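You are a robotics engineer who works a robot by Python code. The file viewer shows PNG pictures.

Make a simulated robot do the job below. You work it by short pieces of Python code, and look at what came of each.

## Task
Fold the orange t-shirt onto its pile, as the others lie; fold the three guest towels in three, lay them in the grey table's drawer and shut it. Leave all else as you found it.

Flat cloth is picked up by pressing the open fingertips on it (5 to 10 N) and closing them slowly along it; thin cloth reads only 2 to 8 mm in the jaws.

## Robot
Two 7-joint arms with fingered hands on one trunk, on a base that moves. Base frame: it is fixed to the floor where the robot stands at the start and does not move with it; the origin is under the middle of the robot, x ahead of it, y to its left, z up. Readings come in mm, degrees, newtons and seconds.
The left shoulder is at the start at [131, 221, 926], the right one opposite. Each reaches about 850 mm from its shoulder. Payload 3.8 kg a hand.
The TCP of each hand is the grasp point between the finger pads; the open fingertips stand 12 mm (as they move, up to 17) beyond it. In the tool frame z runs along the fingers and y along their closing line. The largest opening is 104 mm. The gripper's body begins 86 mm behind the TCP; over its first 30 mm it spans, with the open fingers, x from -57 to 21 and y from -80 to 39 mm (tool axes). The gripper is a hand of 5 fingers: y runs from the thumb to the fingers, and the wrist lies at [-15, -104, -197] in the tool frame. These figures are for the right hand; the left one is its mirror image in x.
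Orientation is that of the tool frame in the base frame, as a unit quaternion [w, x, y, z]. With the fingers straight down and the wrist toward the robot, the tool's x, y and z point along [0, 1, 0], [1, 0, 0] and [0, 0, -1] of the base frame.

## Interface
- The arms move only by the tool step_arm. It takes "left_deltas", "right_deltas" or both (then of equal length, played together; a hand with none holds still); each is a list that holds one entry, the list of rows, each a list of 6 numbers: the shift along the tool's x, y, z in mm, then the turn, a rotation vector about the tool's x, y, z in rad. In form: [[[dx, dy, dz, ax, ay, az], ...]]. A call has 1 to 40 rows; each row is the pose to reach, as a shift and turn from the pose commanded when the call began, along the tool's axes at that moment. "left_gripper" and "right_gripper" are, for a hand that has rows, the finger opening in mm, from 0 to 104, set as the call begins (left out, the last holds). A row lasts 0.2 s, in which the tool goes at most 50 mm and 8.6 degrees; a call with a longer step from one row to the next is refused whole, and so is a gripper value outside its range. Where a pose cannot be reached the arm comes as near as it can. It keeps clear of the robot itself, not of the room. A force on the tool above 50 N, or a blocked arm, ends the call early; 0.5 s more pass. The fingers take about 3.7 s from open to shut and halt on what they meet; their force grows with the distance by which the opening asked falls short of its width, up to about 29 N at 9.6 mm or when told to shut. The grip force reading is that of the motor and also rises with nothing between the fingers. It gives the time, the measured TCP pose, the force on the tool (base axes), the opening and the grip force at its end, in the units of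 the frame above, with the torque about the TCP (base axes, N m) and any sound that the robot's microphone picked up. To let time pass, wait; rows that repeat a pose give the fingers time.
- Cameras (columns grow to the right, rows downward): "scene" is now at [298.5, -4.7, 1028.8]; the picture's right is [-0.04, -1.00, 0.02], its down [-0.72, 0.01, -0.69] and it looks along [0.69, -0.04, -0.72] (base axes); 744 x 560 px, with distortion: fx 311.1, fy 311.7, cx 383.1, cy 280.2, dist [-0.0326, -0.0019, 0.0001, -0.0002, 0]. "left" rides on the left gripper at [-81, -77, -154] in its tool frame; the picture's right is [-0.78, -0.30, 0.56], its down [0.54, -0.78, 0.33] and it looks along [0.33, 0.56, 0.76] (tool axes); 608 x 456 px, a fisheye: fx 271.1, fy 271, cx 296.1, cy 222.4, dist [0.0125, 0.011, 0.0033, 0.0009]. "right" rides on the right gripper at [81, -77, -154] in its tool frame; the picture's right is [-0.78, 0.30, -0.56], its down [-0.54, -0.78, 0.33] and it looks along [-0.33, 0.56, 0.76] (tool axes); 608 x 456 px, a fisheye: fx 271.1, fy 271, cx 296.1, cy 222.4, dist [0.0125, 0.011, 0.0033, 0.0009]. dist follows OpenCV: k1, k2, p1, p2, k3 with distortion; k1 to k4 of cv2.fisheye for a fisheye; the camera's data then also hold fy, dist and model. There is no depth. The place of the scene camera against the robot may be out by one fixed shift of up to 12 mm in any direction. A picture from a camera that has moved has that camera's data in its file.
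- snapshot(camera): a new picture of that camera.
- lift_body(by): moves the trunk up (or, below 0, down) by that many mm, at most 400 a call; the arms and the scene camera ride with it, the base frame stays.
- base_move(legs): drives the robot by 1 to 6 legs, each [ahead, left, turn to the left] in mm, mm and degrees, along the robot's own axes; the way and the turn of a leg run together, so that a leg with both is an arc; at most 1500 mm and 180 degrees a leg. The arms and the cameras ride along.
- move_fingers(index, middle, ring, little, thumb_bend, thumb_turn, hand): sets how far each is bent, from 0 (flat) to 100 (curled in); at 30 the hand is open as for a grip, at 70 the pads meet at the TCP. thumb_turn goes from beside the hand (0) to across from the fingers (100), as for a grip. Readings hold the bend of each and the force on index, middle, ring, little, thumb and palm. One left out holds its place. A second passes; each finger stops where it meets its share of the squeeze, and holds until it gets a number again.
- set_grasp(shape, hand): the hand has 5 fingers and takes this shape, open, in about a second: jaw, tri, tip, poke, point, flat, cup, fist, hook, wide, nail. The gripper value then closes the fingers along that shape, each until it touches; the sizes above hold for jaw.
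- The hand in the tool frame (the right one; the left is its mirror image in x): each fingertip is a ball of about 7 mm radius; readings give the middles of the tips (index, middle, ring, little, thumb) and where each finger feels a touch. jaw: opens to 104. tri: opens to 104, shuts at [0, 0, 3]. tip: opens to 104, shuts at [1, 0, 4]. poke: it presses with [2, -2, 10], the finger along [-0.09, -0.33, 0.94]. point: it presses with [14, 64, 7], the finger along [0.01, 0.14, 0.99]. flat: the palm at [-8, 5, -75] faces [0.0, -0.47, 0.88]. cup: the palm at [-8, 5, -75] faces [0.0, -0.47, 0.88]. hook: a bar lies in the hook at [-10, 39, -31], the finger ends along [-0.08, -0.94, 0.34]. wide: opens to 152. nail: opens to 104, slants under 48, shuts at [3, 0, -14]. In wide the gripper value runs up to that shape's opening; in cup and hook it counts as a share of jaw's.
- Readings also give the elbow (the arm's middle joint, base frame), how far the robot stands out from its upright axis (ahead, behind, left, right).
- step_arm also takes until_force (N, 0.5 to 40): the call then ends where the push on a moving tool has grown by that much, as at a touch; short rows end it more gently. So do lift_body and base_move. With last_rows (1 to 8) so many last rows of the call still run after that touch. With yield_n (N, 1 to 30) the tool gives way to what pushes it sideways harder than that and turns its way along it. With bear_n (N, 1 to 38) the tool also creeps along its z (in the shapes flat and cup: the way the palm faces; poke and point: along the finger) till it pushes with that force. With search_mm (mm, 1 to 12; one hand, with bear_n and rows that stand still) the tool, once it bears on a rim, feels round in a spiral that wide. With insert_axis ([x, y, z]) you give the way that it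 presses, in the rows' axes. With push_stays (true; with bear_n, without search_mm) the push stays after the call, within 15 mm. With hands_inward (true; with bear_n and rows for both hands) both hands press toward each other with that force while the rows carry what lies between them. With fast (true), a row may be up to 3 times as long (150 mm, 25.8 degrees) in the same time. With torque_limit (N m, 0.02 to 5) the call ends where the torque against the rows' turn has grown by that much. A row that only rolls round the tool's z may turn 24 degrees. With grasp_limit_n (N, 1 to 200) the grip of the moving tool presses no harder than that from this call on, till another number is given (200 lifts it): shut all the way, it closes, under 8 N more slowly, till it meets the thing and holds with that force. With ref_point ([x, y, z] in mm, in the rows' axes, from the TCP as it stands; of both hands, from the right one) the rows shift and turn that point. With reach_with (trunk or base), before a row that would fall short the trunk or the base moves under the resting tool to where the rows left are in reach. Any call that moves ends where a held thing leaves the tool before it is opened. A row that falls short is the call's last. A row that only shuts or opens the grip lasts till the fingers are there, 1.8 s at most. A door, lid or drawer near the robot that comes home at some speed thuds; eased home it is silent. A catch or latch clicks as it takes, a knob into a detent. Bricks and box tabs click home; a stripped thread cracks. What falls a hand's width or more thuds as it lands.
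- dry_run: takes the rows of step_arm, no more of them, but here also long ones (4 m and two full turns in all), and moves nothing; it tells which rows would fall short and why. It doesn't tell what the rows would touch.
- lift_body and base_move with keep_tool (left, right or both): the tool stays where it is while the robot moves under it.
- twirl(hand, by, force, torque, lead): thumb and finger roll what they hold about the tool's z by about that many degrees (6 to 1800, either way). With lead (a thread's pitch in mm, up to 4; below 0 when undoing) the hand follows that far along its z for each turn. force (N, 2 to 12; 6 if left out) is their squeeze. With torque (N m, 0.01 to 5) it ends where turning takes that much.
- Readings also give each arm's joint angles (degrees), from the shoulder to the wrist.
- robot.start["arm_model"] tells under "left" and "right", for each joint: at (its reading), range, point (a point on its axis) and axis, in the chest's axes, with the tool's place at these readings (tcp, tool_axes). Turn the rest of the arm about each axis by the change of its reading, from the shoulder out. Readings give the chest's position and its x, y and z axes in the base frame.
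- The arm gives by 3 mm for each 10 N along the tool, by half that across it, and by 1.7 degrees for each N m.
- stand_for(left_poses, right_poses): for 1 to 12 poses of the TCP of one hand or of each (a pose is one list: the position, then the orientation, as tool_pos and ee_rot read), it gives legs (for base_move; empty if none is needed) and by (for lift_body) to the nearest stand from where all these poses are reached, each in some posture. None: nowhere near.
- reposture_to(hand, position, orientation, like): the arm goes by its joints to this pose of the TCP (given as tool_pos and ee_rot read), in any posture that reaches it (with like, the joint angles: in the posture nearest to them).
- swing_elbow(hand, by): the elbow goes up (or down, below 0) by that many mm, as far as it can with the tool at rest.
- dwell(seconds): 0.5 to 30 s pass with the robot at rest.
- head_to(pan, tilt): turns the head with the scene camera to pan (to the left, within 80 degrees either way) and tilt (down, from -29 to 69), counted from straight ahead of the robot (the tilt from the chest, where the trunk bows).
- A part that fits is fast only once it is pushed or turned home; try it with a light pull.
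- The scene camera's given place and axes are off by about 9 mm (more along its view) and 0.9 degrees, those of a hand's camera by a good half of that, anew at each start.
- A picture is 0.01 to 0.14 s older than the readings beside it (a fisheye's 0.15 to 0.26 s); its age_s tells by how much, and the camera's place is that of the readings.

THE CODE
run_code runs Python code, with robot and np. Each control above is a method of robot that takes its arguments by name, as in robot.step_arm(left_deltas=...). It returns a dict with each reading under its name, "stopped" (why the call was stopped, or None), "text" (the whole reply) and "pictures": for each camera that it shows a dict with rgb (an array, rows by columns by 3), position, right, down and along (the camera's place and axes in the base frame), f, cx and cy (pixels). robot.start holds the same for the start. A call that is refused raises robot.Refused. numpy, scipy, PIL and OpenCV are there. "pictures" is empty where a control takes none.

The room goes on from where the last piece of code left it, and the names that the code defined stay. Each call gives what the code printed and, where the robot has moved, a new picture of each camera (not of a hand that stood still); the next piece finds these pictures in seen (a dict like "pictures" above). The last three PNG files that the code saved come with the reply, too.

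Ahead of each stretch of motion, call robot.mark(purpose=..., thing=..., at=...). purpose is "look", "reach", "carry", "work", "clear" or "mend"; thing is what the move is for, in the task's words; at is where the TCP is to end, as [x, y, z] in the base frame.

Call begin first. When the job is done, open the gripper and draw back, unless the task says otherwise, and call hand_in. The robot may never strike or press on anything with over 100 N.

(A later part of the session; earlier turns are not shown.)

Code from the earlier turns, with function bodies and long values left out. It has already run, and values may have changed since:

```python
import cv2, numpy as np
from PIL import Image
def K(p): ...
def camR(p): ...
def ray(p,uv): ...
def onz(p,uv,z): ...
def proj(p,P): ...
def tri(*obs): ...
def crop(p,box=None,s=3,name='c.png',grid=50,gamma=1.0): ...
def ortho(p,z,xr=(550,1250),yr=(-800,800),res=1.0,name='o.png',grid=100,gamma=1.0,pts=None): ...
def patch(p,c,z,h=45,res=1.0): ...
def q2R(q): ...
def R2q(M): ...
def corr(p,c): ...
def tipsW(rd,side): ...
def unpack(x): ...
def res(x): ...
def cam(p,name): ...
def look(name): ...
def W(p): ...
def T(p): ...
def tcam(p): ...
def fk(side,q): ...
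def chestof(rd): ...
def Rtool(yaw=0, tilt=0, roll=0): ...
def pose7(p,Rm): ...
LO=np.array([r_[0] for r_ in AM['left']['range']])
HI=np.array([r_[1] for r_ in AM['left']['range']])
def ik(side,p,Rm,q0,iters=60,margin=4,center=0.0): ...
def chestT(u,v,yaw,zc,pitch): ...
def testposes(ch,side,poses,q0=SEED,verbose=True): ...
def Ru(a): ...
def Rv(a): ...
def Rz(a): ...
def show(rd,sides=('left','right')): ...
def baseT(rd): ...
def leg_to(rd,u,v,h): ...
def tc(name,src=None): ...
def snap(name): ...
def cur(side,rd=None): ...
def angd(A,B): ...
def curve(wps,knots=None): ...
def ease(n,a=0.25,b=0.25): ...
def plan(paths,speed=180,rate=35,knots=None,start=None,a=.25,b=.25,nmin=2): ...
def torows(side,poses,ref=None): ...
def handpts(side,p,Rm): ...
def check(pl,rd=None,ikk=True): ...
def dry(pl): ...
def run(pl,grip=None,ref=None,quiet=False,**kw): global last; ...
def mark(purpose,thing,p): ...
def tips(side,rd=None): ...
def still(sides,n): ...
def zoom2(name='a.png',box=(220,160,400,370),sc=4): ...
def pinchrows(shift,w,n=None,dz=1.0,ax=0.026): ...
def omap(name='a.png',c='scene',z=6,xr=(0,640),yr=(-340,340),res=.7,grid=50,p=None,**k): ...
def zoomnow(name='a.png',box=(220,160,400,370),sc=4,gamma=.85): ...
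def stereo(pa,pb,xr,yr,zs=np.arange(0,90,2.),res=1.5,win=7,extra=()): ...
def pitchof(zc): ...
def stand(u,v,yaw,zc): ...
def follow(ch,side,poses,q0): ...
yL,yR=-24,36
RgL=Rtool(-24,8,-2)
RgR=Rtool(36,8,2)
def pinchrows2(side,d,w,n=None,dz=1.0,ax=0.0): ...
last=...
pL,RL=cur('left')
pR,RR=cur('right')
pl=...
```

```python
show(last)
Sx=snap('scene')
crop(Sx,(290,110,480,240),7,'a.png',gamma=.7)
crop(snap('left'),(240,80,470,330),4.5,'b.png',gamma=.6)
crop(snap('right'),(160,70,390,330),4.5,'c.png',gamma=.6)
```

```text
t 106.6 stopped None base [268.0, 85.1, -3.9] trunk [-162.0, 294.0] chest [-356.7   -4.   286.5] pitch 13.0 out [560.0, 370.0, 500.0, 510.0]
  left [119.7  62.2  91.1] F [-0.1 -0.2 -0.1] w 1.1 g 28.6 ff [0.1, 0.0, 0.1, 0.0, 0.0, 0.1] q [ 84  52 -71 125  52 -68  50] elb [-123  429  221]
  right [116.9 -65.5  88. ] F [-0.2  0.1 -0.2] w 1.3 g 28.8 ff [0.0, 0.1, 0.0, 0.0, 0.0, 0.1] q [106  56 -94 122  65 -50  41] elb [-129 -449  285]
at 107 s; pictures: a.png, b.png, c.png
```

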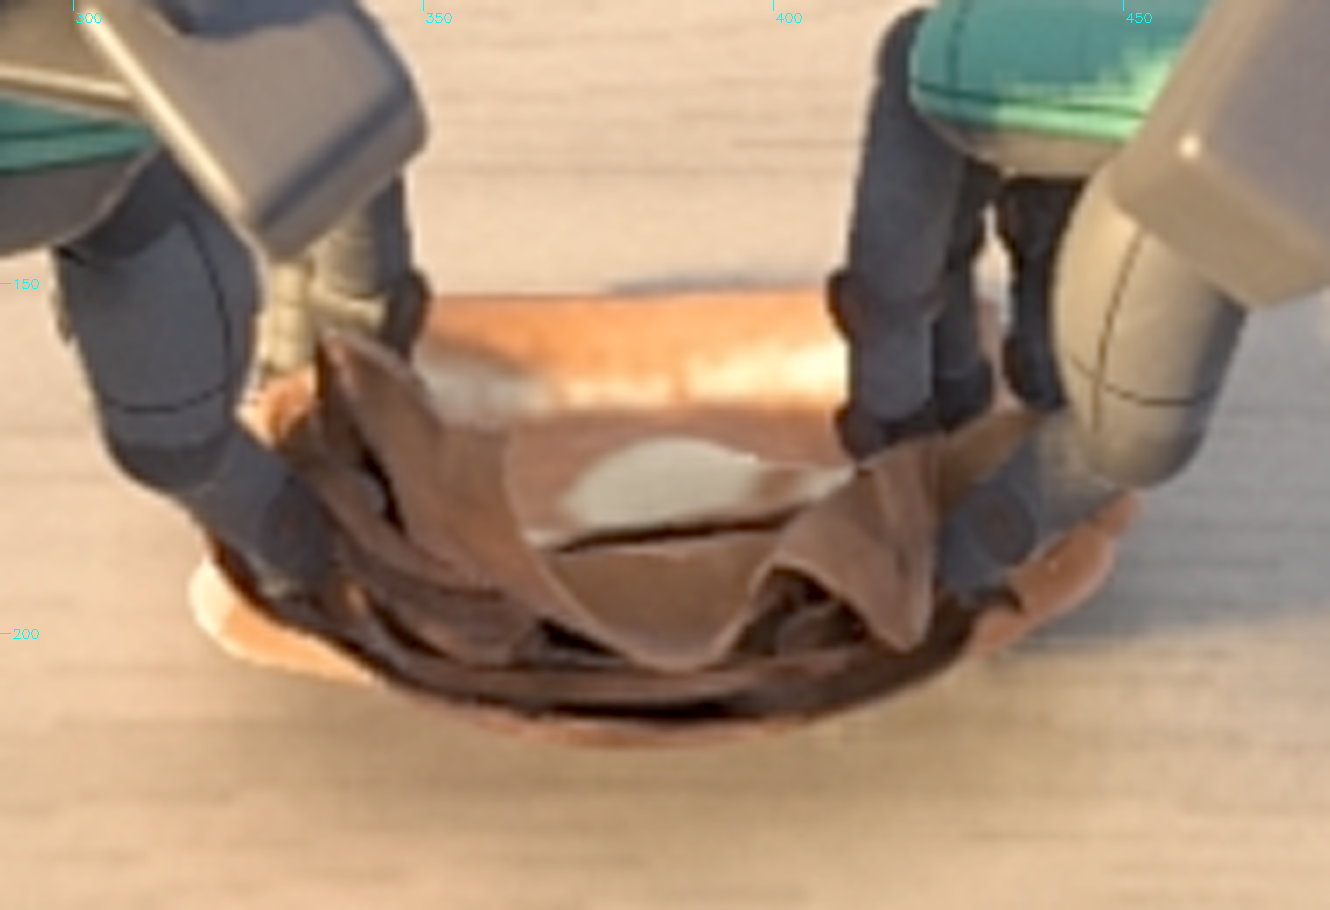

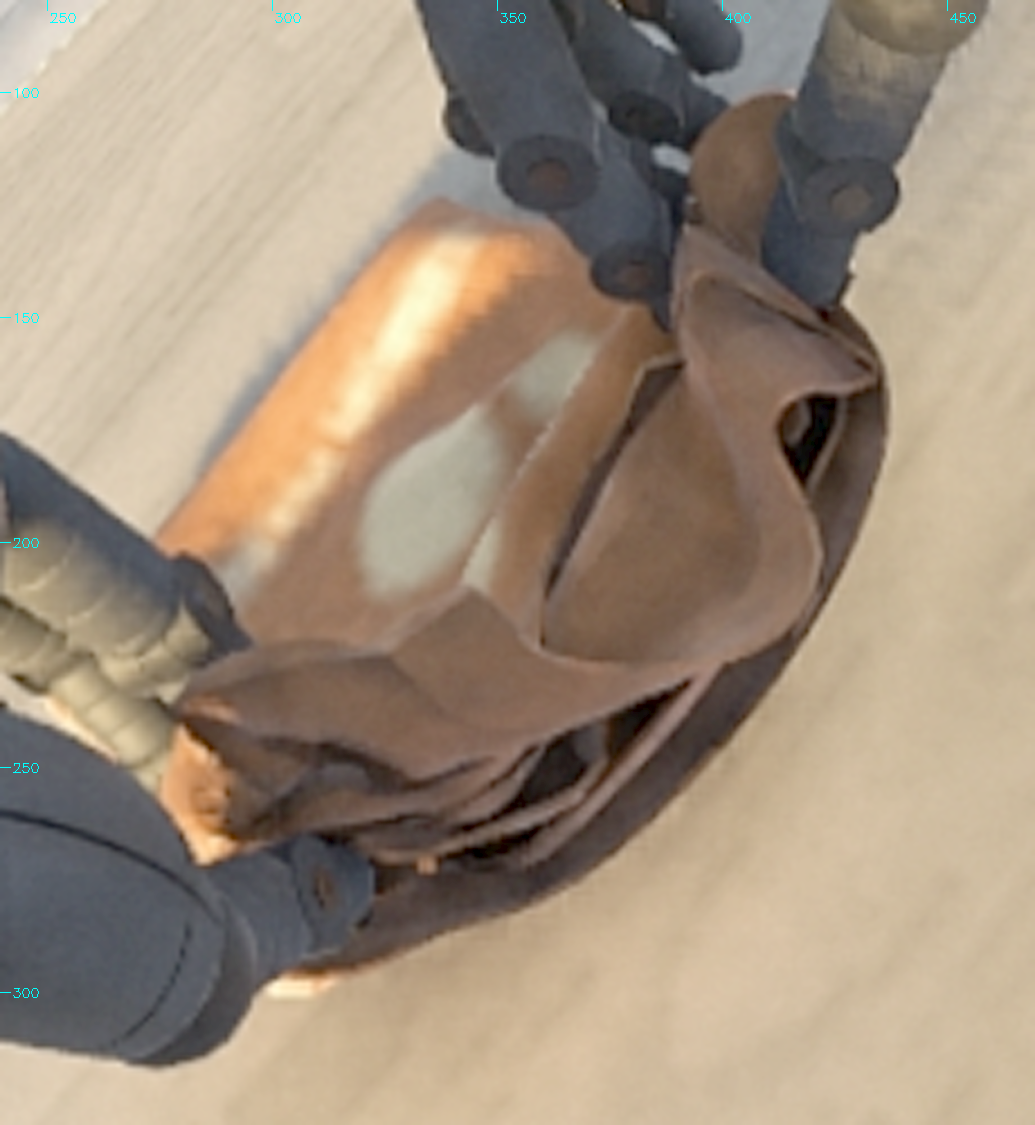

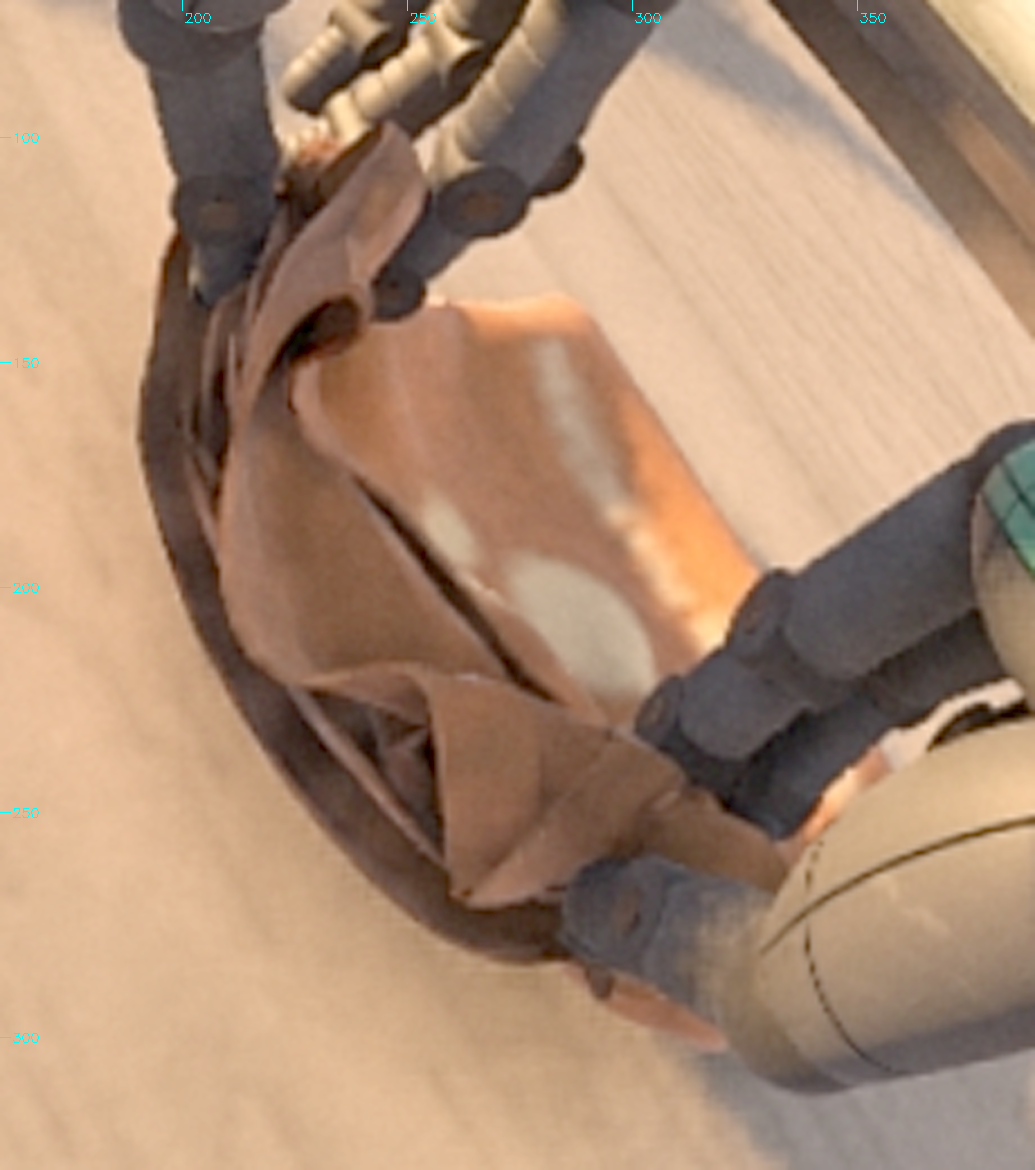

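```python
pL,RL=cur('left');pR,RR=cur('right')
mark("carry","folded orange t-shirt",(281,-372,58))
pl=plan({'left':[((150,67,150),RL),((188,68,208),RL)],'right':[((148,-72,150),RR),((186,-73,208),RR)]},speed=130,rate=25,knots=[0,1,2])
check(pl);dry(pl)
run(pl,quiet=True)
last=robot.lift_body(by=65);show(last);print(baseT(last))
```

```text
left rows 7 body zmin 141 ikerr 0 elbow zmin 224 qend [ 97  43 -64 106  67 -76  37]
right rows 7 body zmin 138 ikerr 0 elbow zmin 288 qend [116  47 -87 103  86 -58  24]
every row is in reach
left fingertips at the last pose, as now bent (base frame): [[857.0, 111.0, 1003.0], [866.0, 127.0, 1005.0], [867.0, 145.0, 1006.0], [874.0, 158.0, 1018.0], [845.0, 123.0, 1003.0]]
right fingertips at the last pose, as now bent (base frame): [[847.0, -7.0, 1004.0], [853.0, -23.0, 1004.0], [857.0, -41.0, 1006.0], [864.0, -54.0, 1018.0], [831.0, -18.0, 1005.0]]
["left joints allow a turn about the tool's z of: [120.0, -160.0]", "right joints allow a turn about the tool's z of: [170.0, -120.0]"]
t 110.6 stopped None base [267.9, 85.1, -3.9] trunk [-227.0, 229.0] chest [-381.4   -4.2  356.2] pitch 8.0 out [630.0, 370.0, 440.0, 460.0]
  left [188.8  66.9 271.1] F [-0.3 -1.3 -0.5] w 1.1 g 29.4 ff [0.1, 0.0, 0.0, 0.0, 0.0, 0.0] q [ 76  32 -45 101  54 -85  28] elb [-94 353 274]
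  right [185.5 -73.3 271. ] F [-0.3  1.6 -0.1] w 1.1 g 28.9 ff [0.1, 0.0, 0.1, 0.1, 0.1, 0.0] q [ 82  37 -53  98  69 -76  17] elb [-100 -384  302]
[-392.1   -8.8    0. ]
at 111 s; pictures: scene, right, left
```

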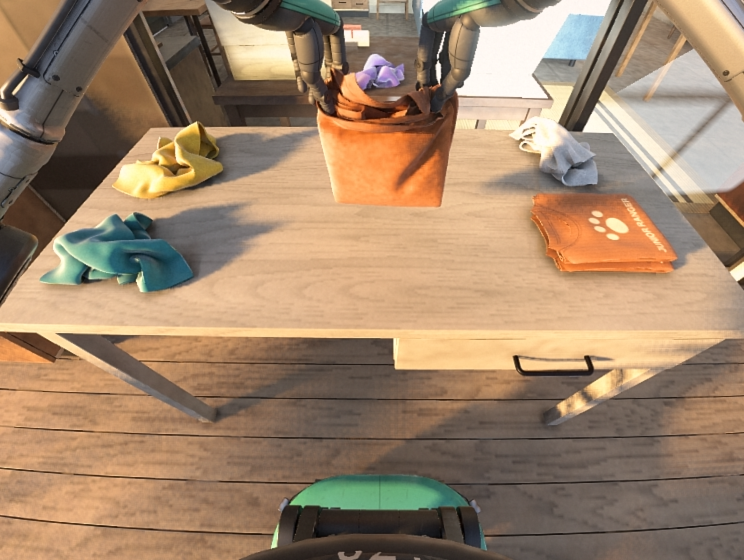

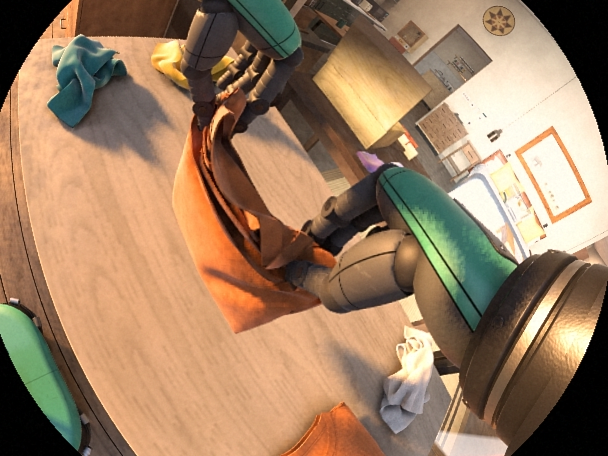

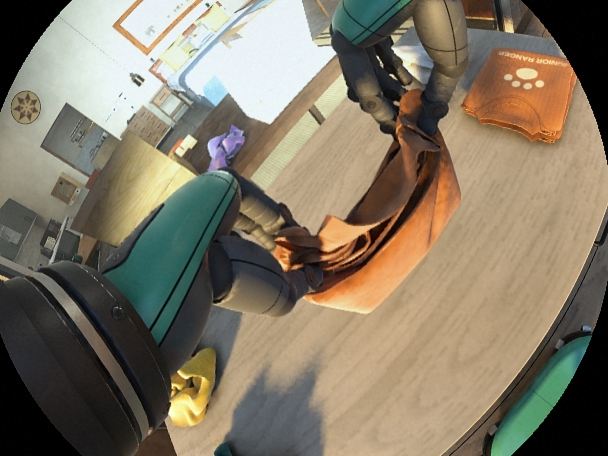

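```python
Sa,La,Ra=tc('scene'),tc('left'),tc('right')
print(tri((Sa,(335,203)),(La,(370,313))),tri((Sa,(441,207)),(Ra,(235,333))))
pL,RL=cur('left');pR,RR=cur('right')
c0=(pL+pR)/2;oL=(pL-c0)*68/70;oR=(pR-c0)*68/70
b=baseT(last)
tgt=np.array([215,-540,0.]);stn=np.array([-300,-270,0.])
loc=Rz(35)@(tgt-stn);c1=np.array([b[0],b[1],0])+Rz(b[2])@loc;c1[2]=c0[2];print(c0,c1)
wp={'left':[],'right':[]}
for f in np.linspace(0,1,5)[1:]:
    c=c0+(c1-c0)*f;A=Rz(-55*f)
    wp['left'].append((c+A@oL,A@RL));wp['right'].append((c+A@oR,A@RR))
pl=plan(wp,speed=130,rate=30,knots=np.linspace(0,1,5))
check(pl);dry(pl)
```

```text
(array([200.5,  80.4,  94.3]), [1.1, 1.1]) (array([ 187.1, -104.3,   98.7]), [1.0, 1.0])
[187.2  -3.2 271. ] [184.6  65.6 271. ]
left rows 12 body zmin 313 ikerr 0 elbow zmin 274 qend [ 89  19 -40  48  88 -93 -52]
right rows 12 body zmin 312 ikerr 0 elbow zmin 302 qend [  94   11  -69   99   41 -113   87]
every row is in reach
left fingertips at the last pose, as now bent (base frame): [[901.0, 144.0, 1069.0], [919.0, 147.0, 1070.0], [935.0, 156.0, 1072.0], [949.0, 157.0, 1083.0], [904.0, 161.0, 1068.0]]
right fingertips at the last pose, as now bent (base frame): [[802.0, 87.0, 1069.0], [793.0, 72.0, 1069.0], [781.0, 59.0, 1071.0], [774.0, 46.0, 1083.0], [784.0, 93.0, 1070.0]]
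at 112 s; pictures: scene
```

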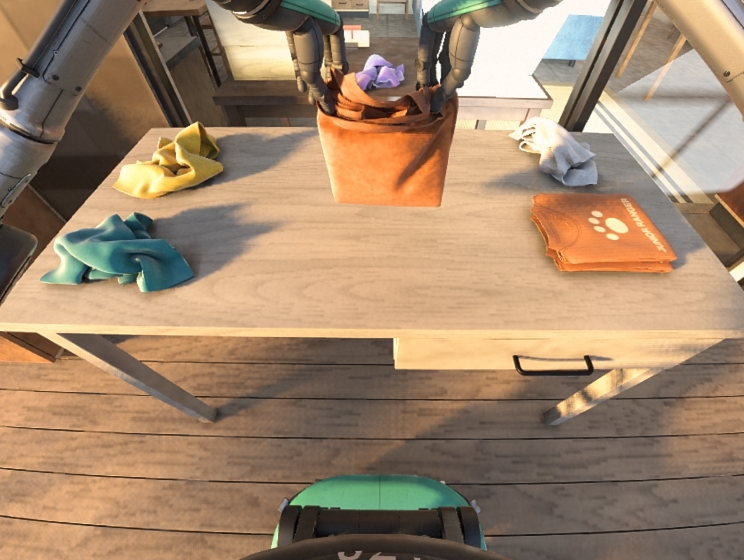

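```python
tgt=np.array([221,-540,0.]);loc=Rz(35)@(tgt-stn);c1=np.array([b[0],b[1],0])+Rz(b[2])@loc;c1[2]=c0[2]-5
wp={'left':[],'right':[]}
for f in np.linspace(0,1,5)[1:]:
    c=c0+(c1-c0)*f;A=Rz(-52*f)
    wp['left'].append((c+A@oL,A@RL));wp['right'].append((c+A@oR,A@RR))
pl=plan(wp,speed=130,rate=30,knots=np.linspace(0,1,5))
run(pl,quiet=True)
leg=leg_to(last,-300,-270,-35);print(leg)
last=robot.base_move(legs=[leg]);show(last);print(baseT(last))
```

```text
["left joints allow a turn about the tool's z of: [20.0, -170.0]", "right joints allow a turn about the tool's z of: [100.0, -170.0]"]
[168.96607870360324, -224.8994775644221, -35.02]
t 117.0 stopped None base [340.9, -177.0, -38.5] trunk [-228.0, 228.0] chest [-294.8 -270.   356.9] pitch 7.8 out [700.0, 360.0, 380.0, 330.0]
  left [ 285.8 -528.7  268.8] F [-0.6  0.6 -0.6] w 0.9 g 28.8 ff [0.0, 0.0, 0.0, 0.0, 0.0, 0.0] q [ 87  20 -39  51  87 -92 -50] elb [ 140 -202  322]
  right [ 149.5 -534.7  268.9] F [ 0.1  0.4 -0.2] w 1.1 g 28.8 ff [0.0, 0.1, 0.1, 0.0, 0.0, 0.0] q [  94   13  -70   99   42 -110   85] elb [-170 -673  340]
[-301.4 -265.3  -34.6]
at 117 s; pictures: scene, right, left
```

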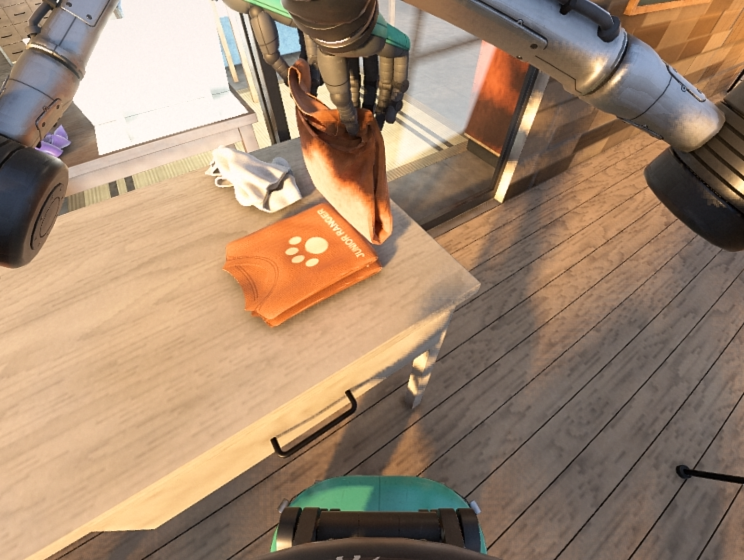

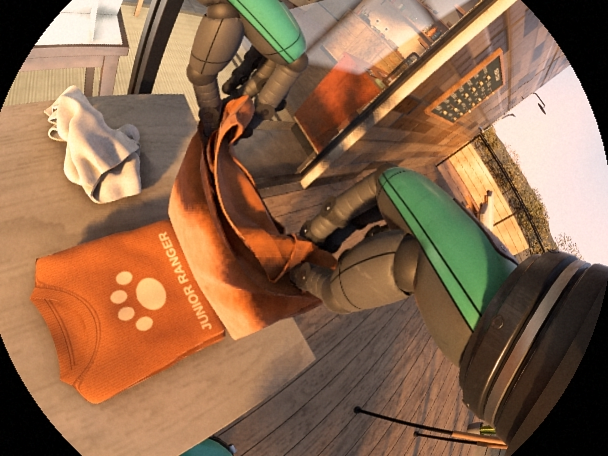

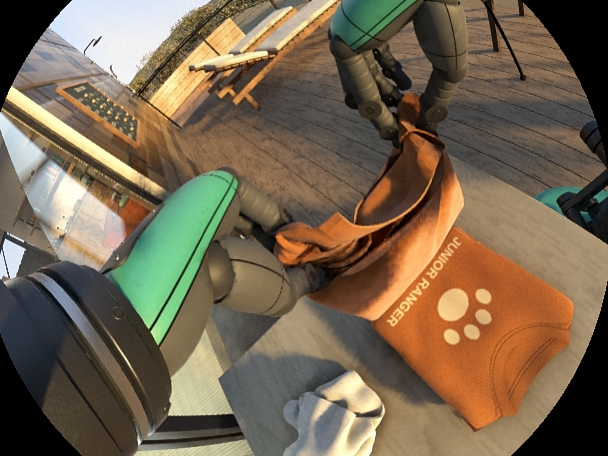

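```python
Sb,Lb,Rb_=tc('scene'),tc('left'),tc('right')
print('near bottom',tri((Sb,(379,245)),(Rb_,(234,339))))
print('far bottom',tri((Sb,(313,185)),(Lb,(373,321))))
ims=[]
for p in (Sb,Lb,Rb_):
    ortho(p,36,xr=(60,380),yr=(-600,-280),res=.65,name='t.png',grid=50);ims.append(np.array(Image.open('t.png')))
Image.fromarray(np.hstack(ims)).save('a.png')
pL,RL=cur('left');pR,RR=cur('right');c0=(pL+pR)/2;oL=pL-c0;oR=pR-c0;print(c0,oL)
cs=[(218,-534,222),(218,-515,205),(218,-460,178),(218,-405,118),(218,-372,62)];ts=[0,2,6,10,12]
wp={'left':[(np.array(c)+oL,Ru(-t)@RL) for c,t in zip(cs,ts)],'right':[(np.array(c)+oR,Ru(-t)@RR) for c,t in zip(cs,ts)]}
pl=plan(wp,speed=110,rate=25)
print((Ru(-12)@RL)[:,2]*100)
check(pl);dry(pl)
```

```text
near bottom (array([ 112.8, -541.8,   85.7]), [2.3, 2.3])
far bottom (array([ 303.8, -524.6,   96.2]), [3.3, 3.3])
[ 217.7 -531.7  268.9] [68.2  3.  -0.1]
[ -7.3 -30.4 -95. ]
left rows 17 body zmin 88 ikerr 0 elbow zmin 188 qend [ 41  46 -23  78 102 -77 -73]
right rows 17 body zmin 90 ikerr 0 elbow zmin 258 qend [  79  -15  -97   82   23 -110  105]
every row is in reach
left fingertips at the last pose, as now bent (base frame): [[910.0, -329.0, 859.0], [926.0, -336.0, 861.0], [945.0, -336.0, 863.0], [958.0, -340.0, 875.0], [920.0, -316.0, 857.0]]
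right fingertips at the last pose, as now bent (base frame): [[796.0, -326.0, 859.0], [782.0, -333.0, 860.0], [763.0, -339.0, 864.0], [750.0, -343.0, 878.0], [780.0, -314.0, 857.0]]
at 121 s; pictures: scene, t.png, a.png
```

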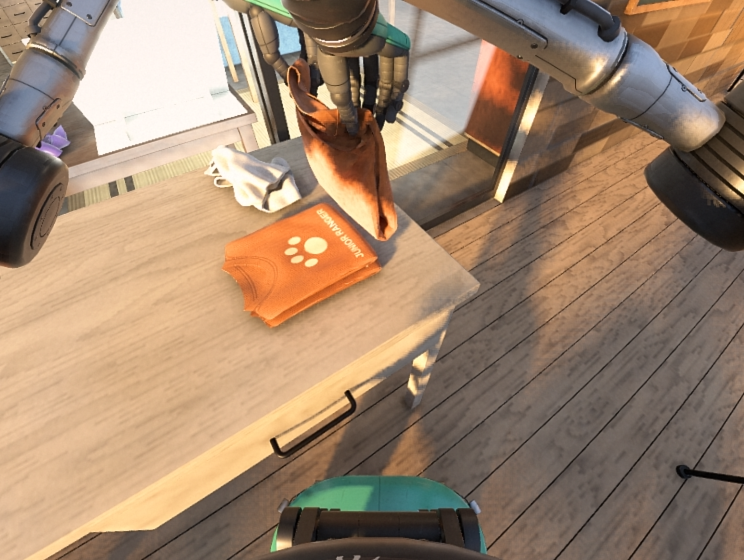

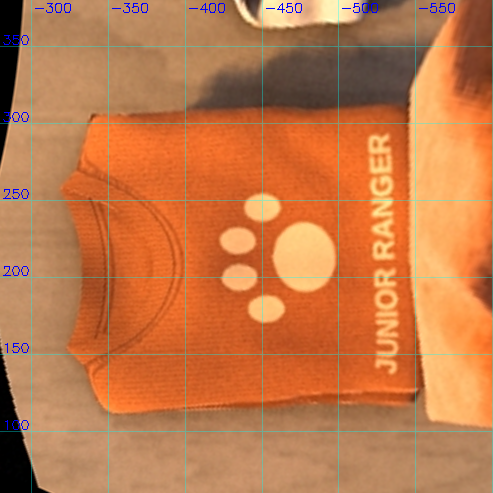

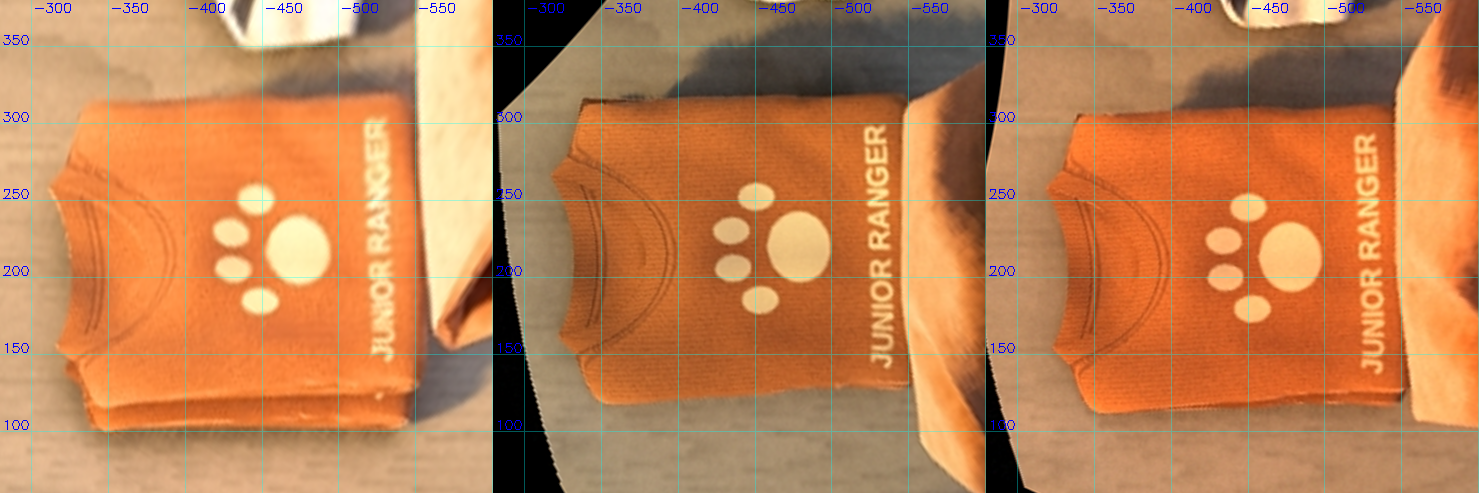

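```python
A=Rz(-2.5)
cs=[(226,-544,225),(226,-530,203),(225,-468,174),(223,-408,118),(221,-372,63)];ts=[0,1,4,7,8]
wp={'left':[(np.array(c)+A@oL,Ru(-t)@A@RL) for c,t in zip(cs,ts)],'right':[(np.array(c)+A@oR,Ru(-t)@A@RR) for c,t in zip(cs,ts)]}
pl=plan(wp,speed=100,rate=25)
check(pl);dry(pl)
run(pl)
omap(p=snap('scene'),z=52,xr=(40,400),yr=(-620,-260),res=.45)
```

```text
left rows 20 body zmin 95 ikerr 0 elbow zmin 196 qend [ 46  44 -26  75  99 -81 -72]
right rows 20 body zmin 95 ikerr 0 elbow zmin 255 qend [  78  -14  -95   82   24 -109  107]
every row is in reach
left fingertips at the last pose, as now bent (base frame): [[912.0, -331.0, 859.0], [928.0, -339.0, 861.0], [947.0, -340.0, 863.0], [960.0, -346.0, 875.0], [923.0, -319.0, 858.0]]
right fingertips at the last pose, as now bent (base frame): [[799.0, -323.0, 860.0], [785.0, -331.0, 860.0], [766.0, -335.0, 864.0], [752.0, -339.0, 877.0], [784.0, -311.0, 859.0]]
t 126.0 stopped None base [342.5, -181.4, -38.3] trunk [-228.0, 228.0] chest [-295.7 -272.6  357.4] pitch 7.8 out [610.0, 360.0, 490.0, 330.0]
  left [ 288.8 -374.6   64.5] F [-1.  -0.6  3.6] w 0.9 g 29.0 ff [0.0, 0.1, 0.1, 0.0, 0.0, 0.0] q [ 46  44 -26  76  99 -81 -72] elb [100 -40 197]
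  right [ 152.5 -375.1   63.6] F [ 0.3 -0.3  2. ] w 0.6 g 29.1 ff [0.1, 0.0, 0.0, 0.0, 0.1, 0.0] q [  79  -14  -96   82   25 -109  108] elb [-117 -541  259]
   left off [-0.4 -2.7  1.6] ang 0.1
   right off [-0.3 -3.   0.5] ang 0.5
["left joints allow a turn about the tool's z of: [110.0, -220.0]", "right joints allow a turn about the tool's z of: [20.0, -180.0]"]
at 126 s; pictures: scene, right, left, a.png
```

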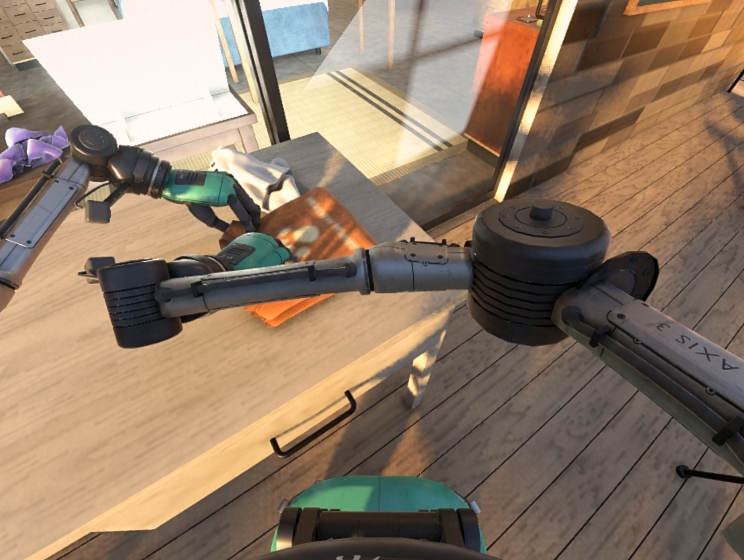

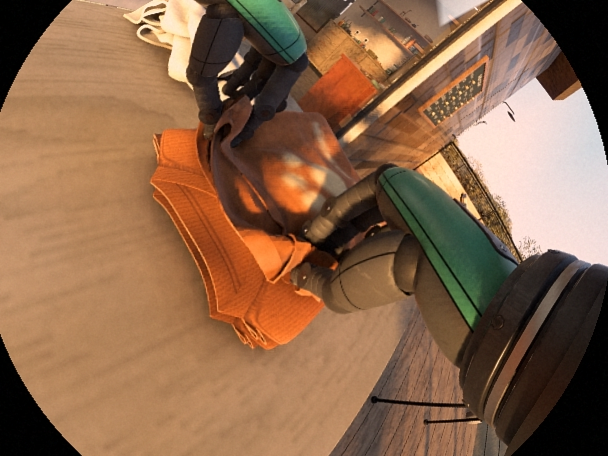

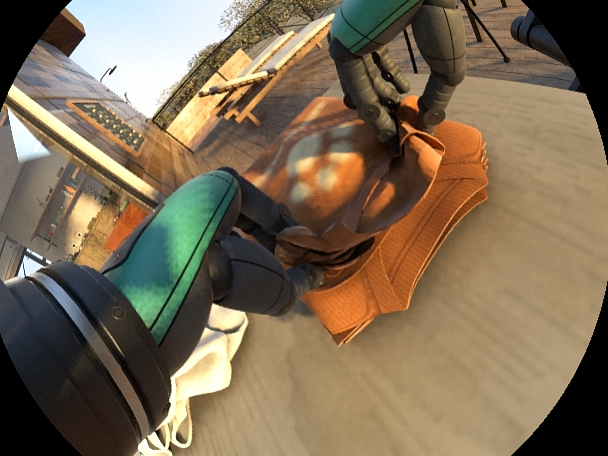

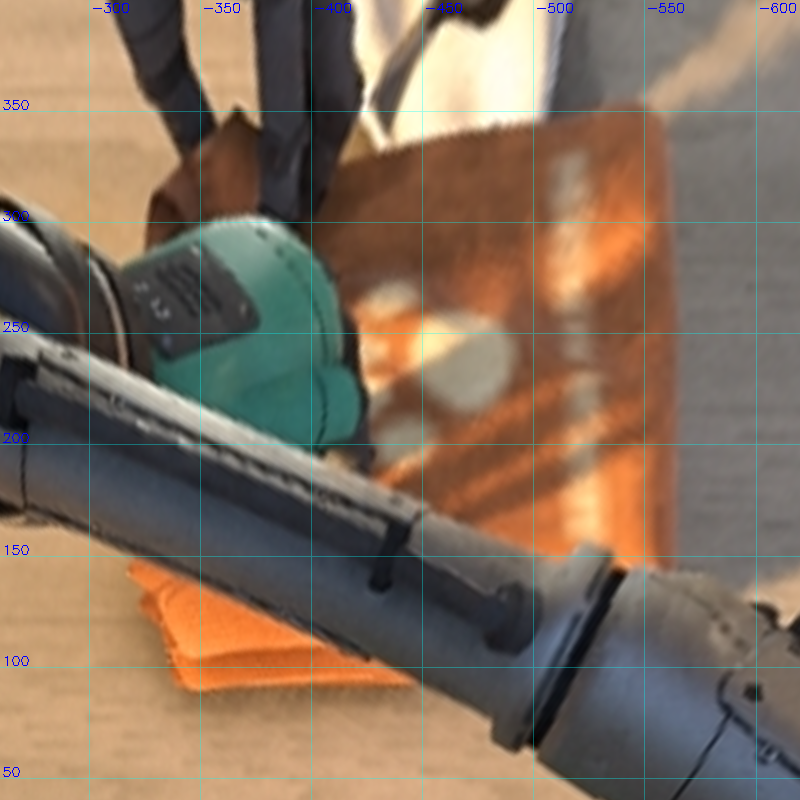

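```python
Sb,Lb,Rb_=tc('scene'),tc('left'),tc('right')
print('far fold corner',tri((Sb,(322,187)),(Rb_,(321,114))))
print('paw',tri((Sb,(341,231)),(Rb_,(298,188)),(Lb,(303,162))))
for z in(55,70): print(z,'near fold corner',onz(Lb,(322,97),z))
crop(Sb,(200,150,400,340),5,'a.png',gamma=.8)
crop(Lb,(230,70,510,360),3.6,'b.png',gamma=.7)
crop(Rb_,(130,80,400,370),3.6,'c.png',gamma=.7)
```

```text
far fold corner (array([ 310.4, -542.3,   77.9]), [1.5, 1.5])
paw (array([ 227.7, -521.7,   24.1]), [13.5, 25.9, 18.1])
55 near fold corner [[ 123.  -564.3   55. ]]
70 near fold corner [[ 137.7 -530.2   70. ]]
at 126 s; pictures: a.png, b.png, c.png
```

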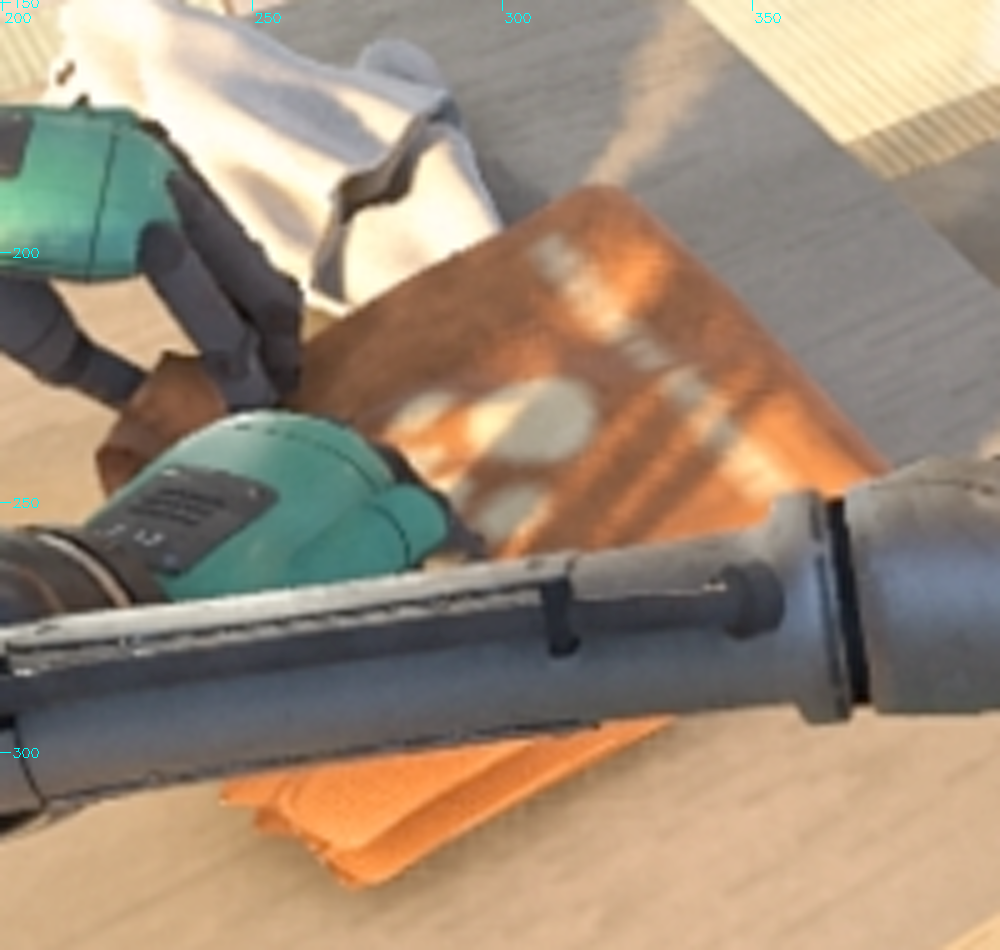

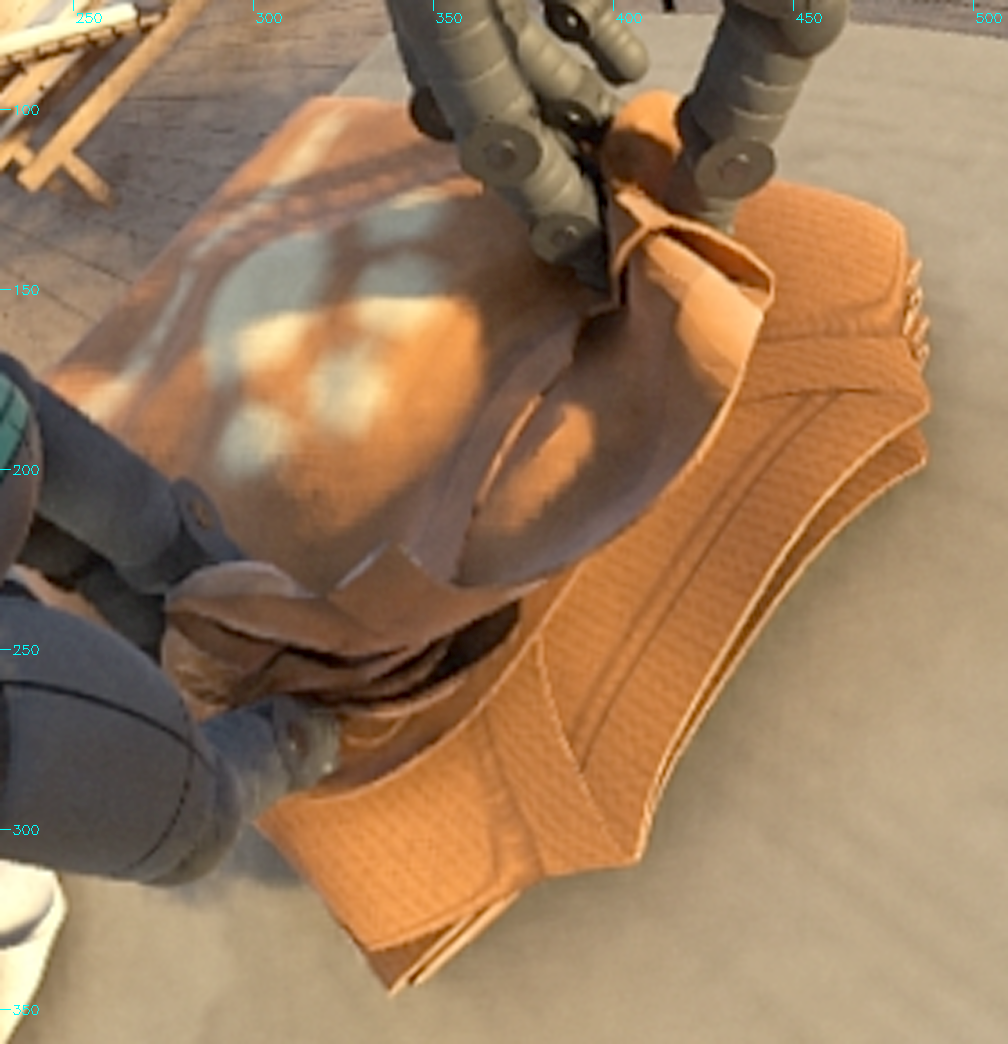

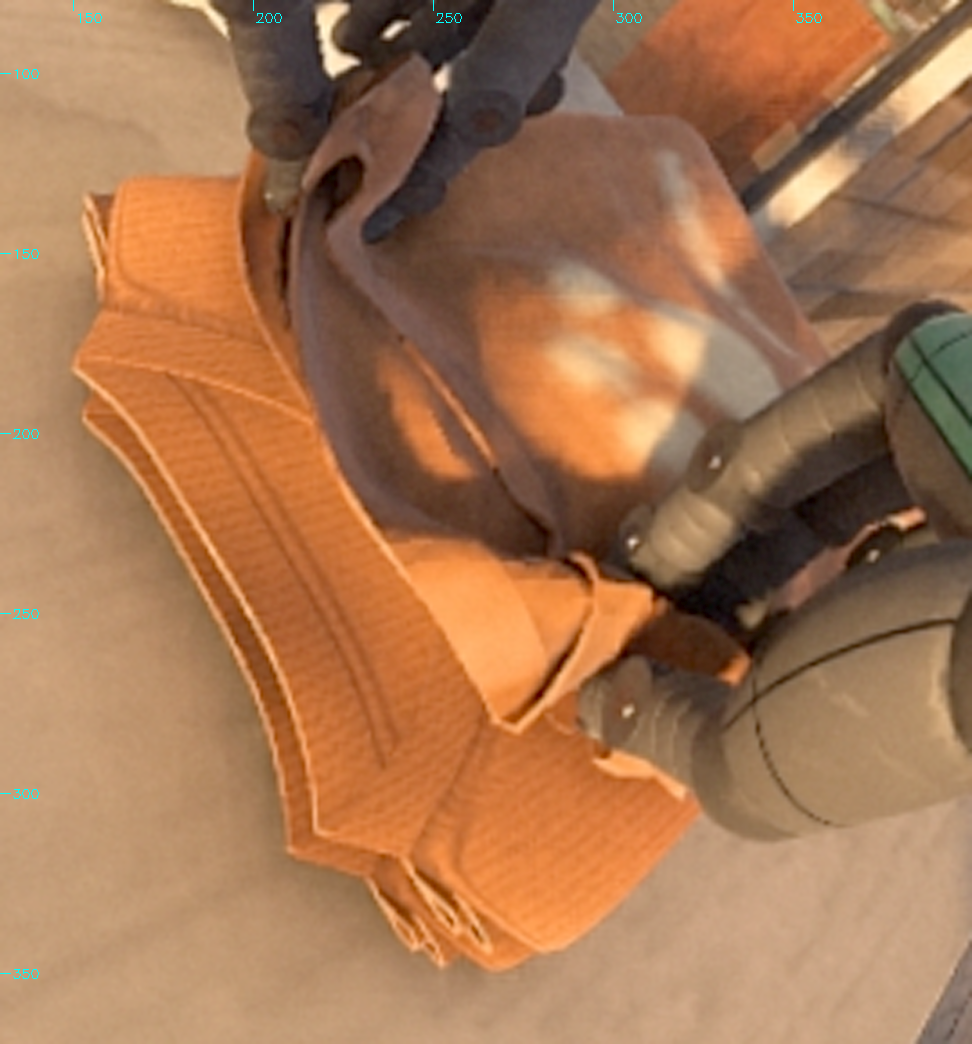

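```python
pL,RL=cur('left');pR,RR=cur('right')
pl=plan({'left':[(pL+[2,20,2],RL),(pL+[4,42,10],RL),(pL+[6,75,45],Ru(6)@RL)],'right':[(pR+[-2,20,2],RR),(pR+[-4,42,10],RR),(pR+[-8,70,45],Rz(12)@Ru(6)@RR)]},speed=70,rate=25,knots=[0,2.2,3.3,4.6],a=.1)
check(pl);dry(pl)
mark("clear","folded orange t-shirt",pl['left'][-1][0])
run(pl,grip={'left':50,'right':50})
zoomnow(box=(120,40,500,380),sc=2,gamma=.75)
```

```text
left rows 14 body zmin 96 ikerr 0 elbow zmin 197 qend [ 46  54 -23  81 102 -89 -68]
right rows 14 body zmin 96 ikerr 0 elbow zmin 259 qend [  81  -17  -91   88   28 -106  102]
every row is in reach
left fingertips at the last pose, as now bent (base frame): [[923.0, -257.0, 903.0], [940.0, -265.0, 905.0], [958.0, -266.0, 907.0], [971.0, -273.0, 918.0], [934.0, -245.0, 904.0]]
right fingertips at the last pose, as now bent (base frame): [[798.0, -250.0, 904.0], [784.0, -263.0, 904.0], [767.0, -269.0, 906.0], [755.0, -277.0, 919.0], [780.0, -241.0, 904.0]]
t 134.6 stopped None base [342.5, -181.4, -38.3] trunk [-228.0, 228.0] chest [-294.8 -273.2  356.5] pitch 7.9 out [580.0, 360.0, 520.0, 330.0]
  left [ 294.8 -299.2  108. ] F [-0.1  0.2 -0.1] w 48.5 g 0.0 ff [0.0, 0.1, 0.0, 0.0, 0.1, 0.0] q [ 45  54 -22  81 102 -89 -68] elb [100   3 224]
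  right [ 145.2 -304.   107.7] F [-0.3  0.1 -0.1] w 50.2 g 0.0 ff [0.0, 0.0, 0.1, 0.0, 0.1, 0.1] q [  81  -17  -90   87   29 -106  102] elb [-110 -529  273]
   left off [ 0.1  0.4 -1.5] ang 0.2
   right off [ 0.7  1.1 -0.9] ang 0.5
["left joints allow a turn about the tool's z of: [110.0, -220.0]", "right joints allow a turn about the tool's z of: [10.0, -170.0]"]
at 135 s; pictures: scene, right, left, a.png
```

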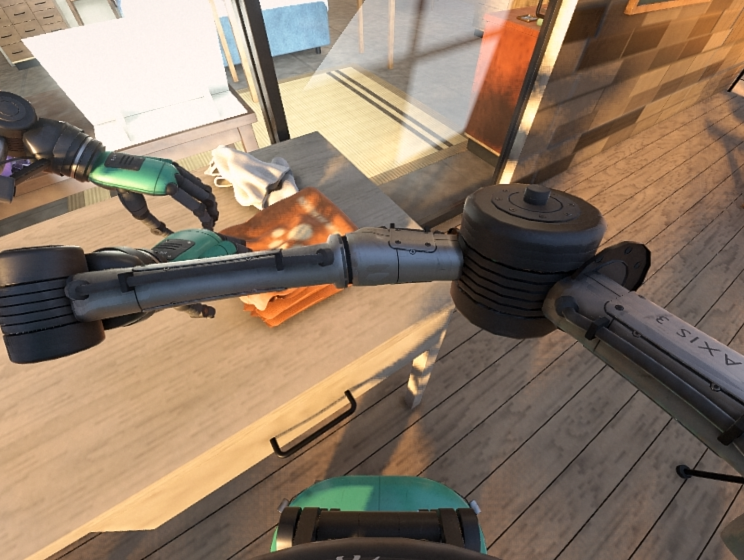

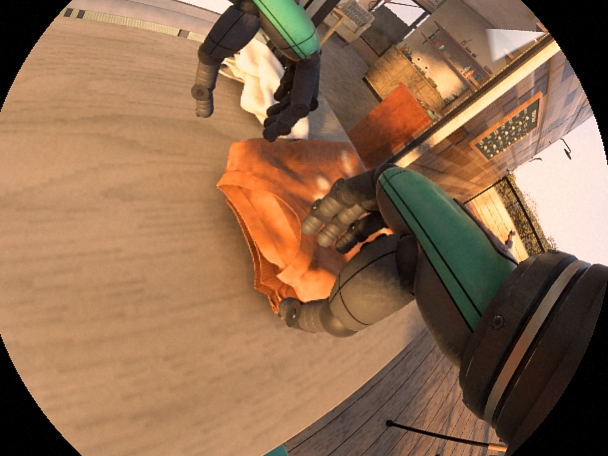

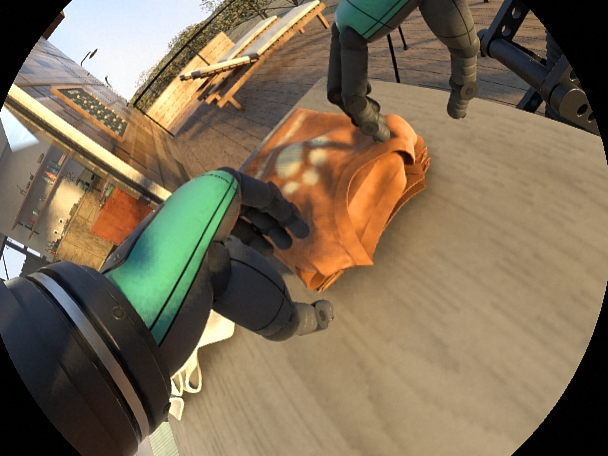

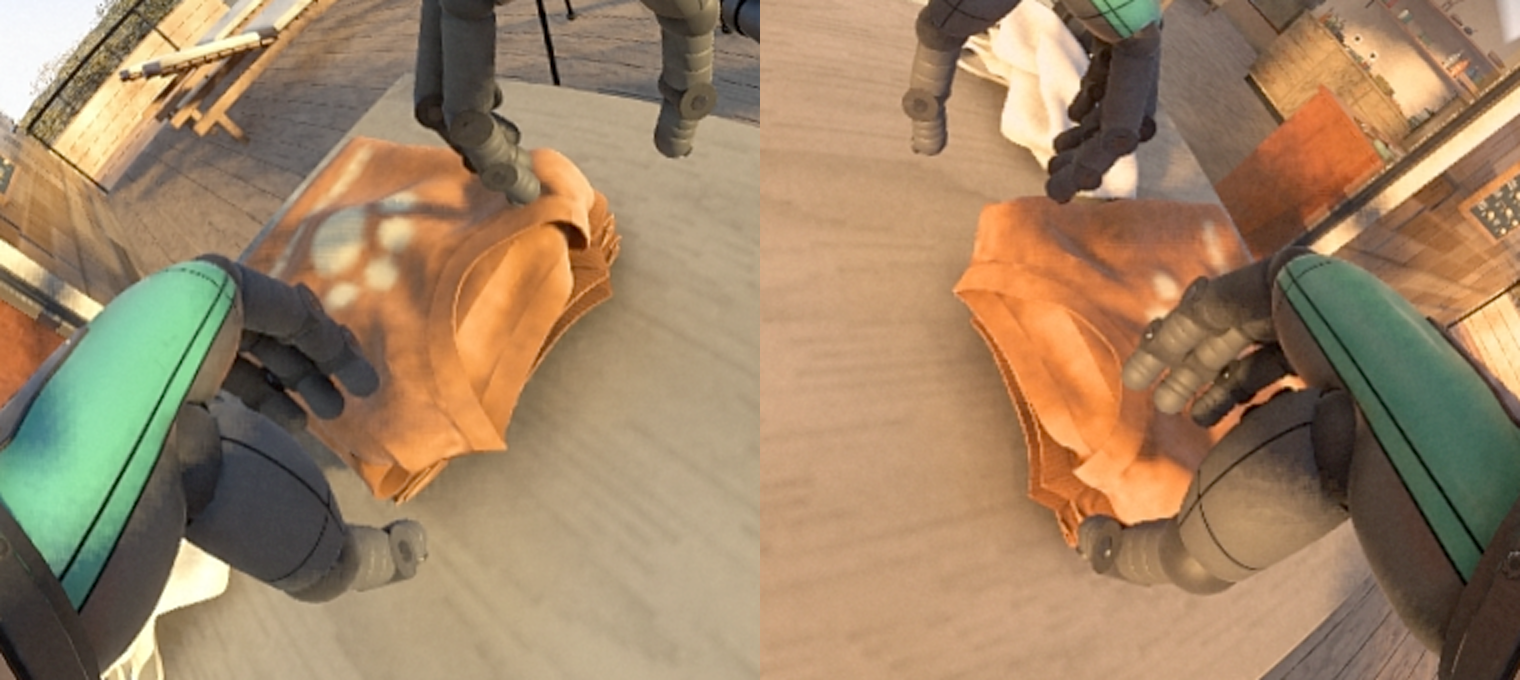

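```python
Sb,Lb,Rb_=tc('scene'),tc('left'),tc('right')
crop(Lb,(235,90,445,300),5,'a.png',gamma=.9)
crop(Rb_,(200,120,400,330),5,'b.png',gamma=.9)
crop(Sb,(190,130,400,340),5,'c.png',gamma=.9)
print('collar far',tri((Lb,(373,265)),(Rb_,(217,186))),'near',tri((Lb,(414,163)),(Rb_,(276,277))))
```

```text
collar far (array([ 262.8, -302.3,   31.2]), [0.8, 0.8]) near (array([ 155.4, -332.2,   37.5]), [1.6, 1.6])
at 135 s; pictures: a.png, b.png, c.png
```

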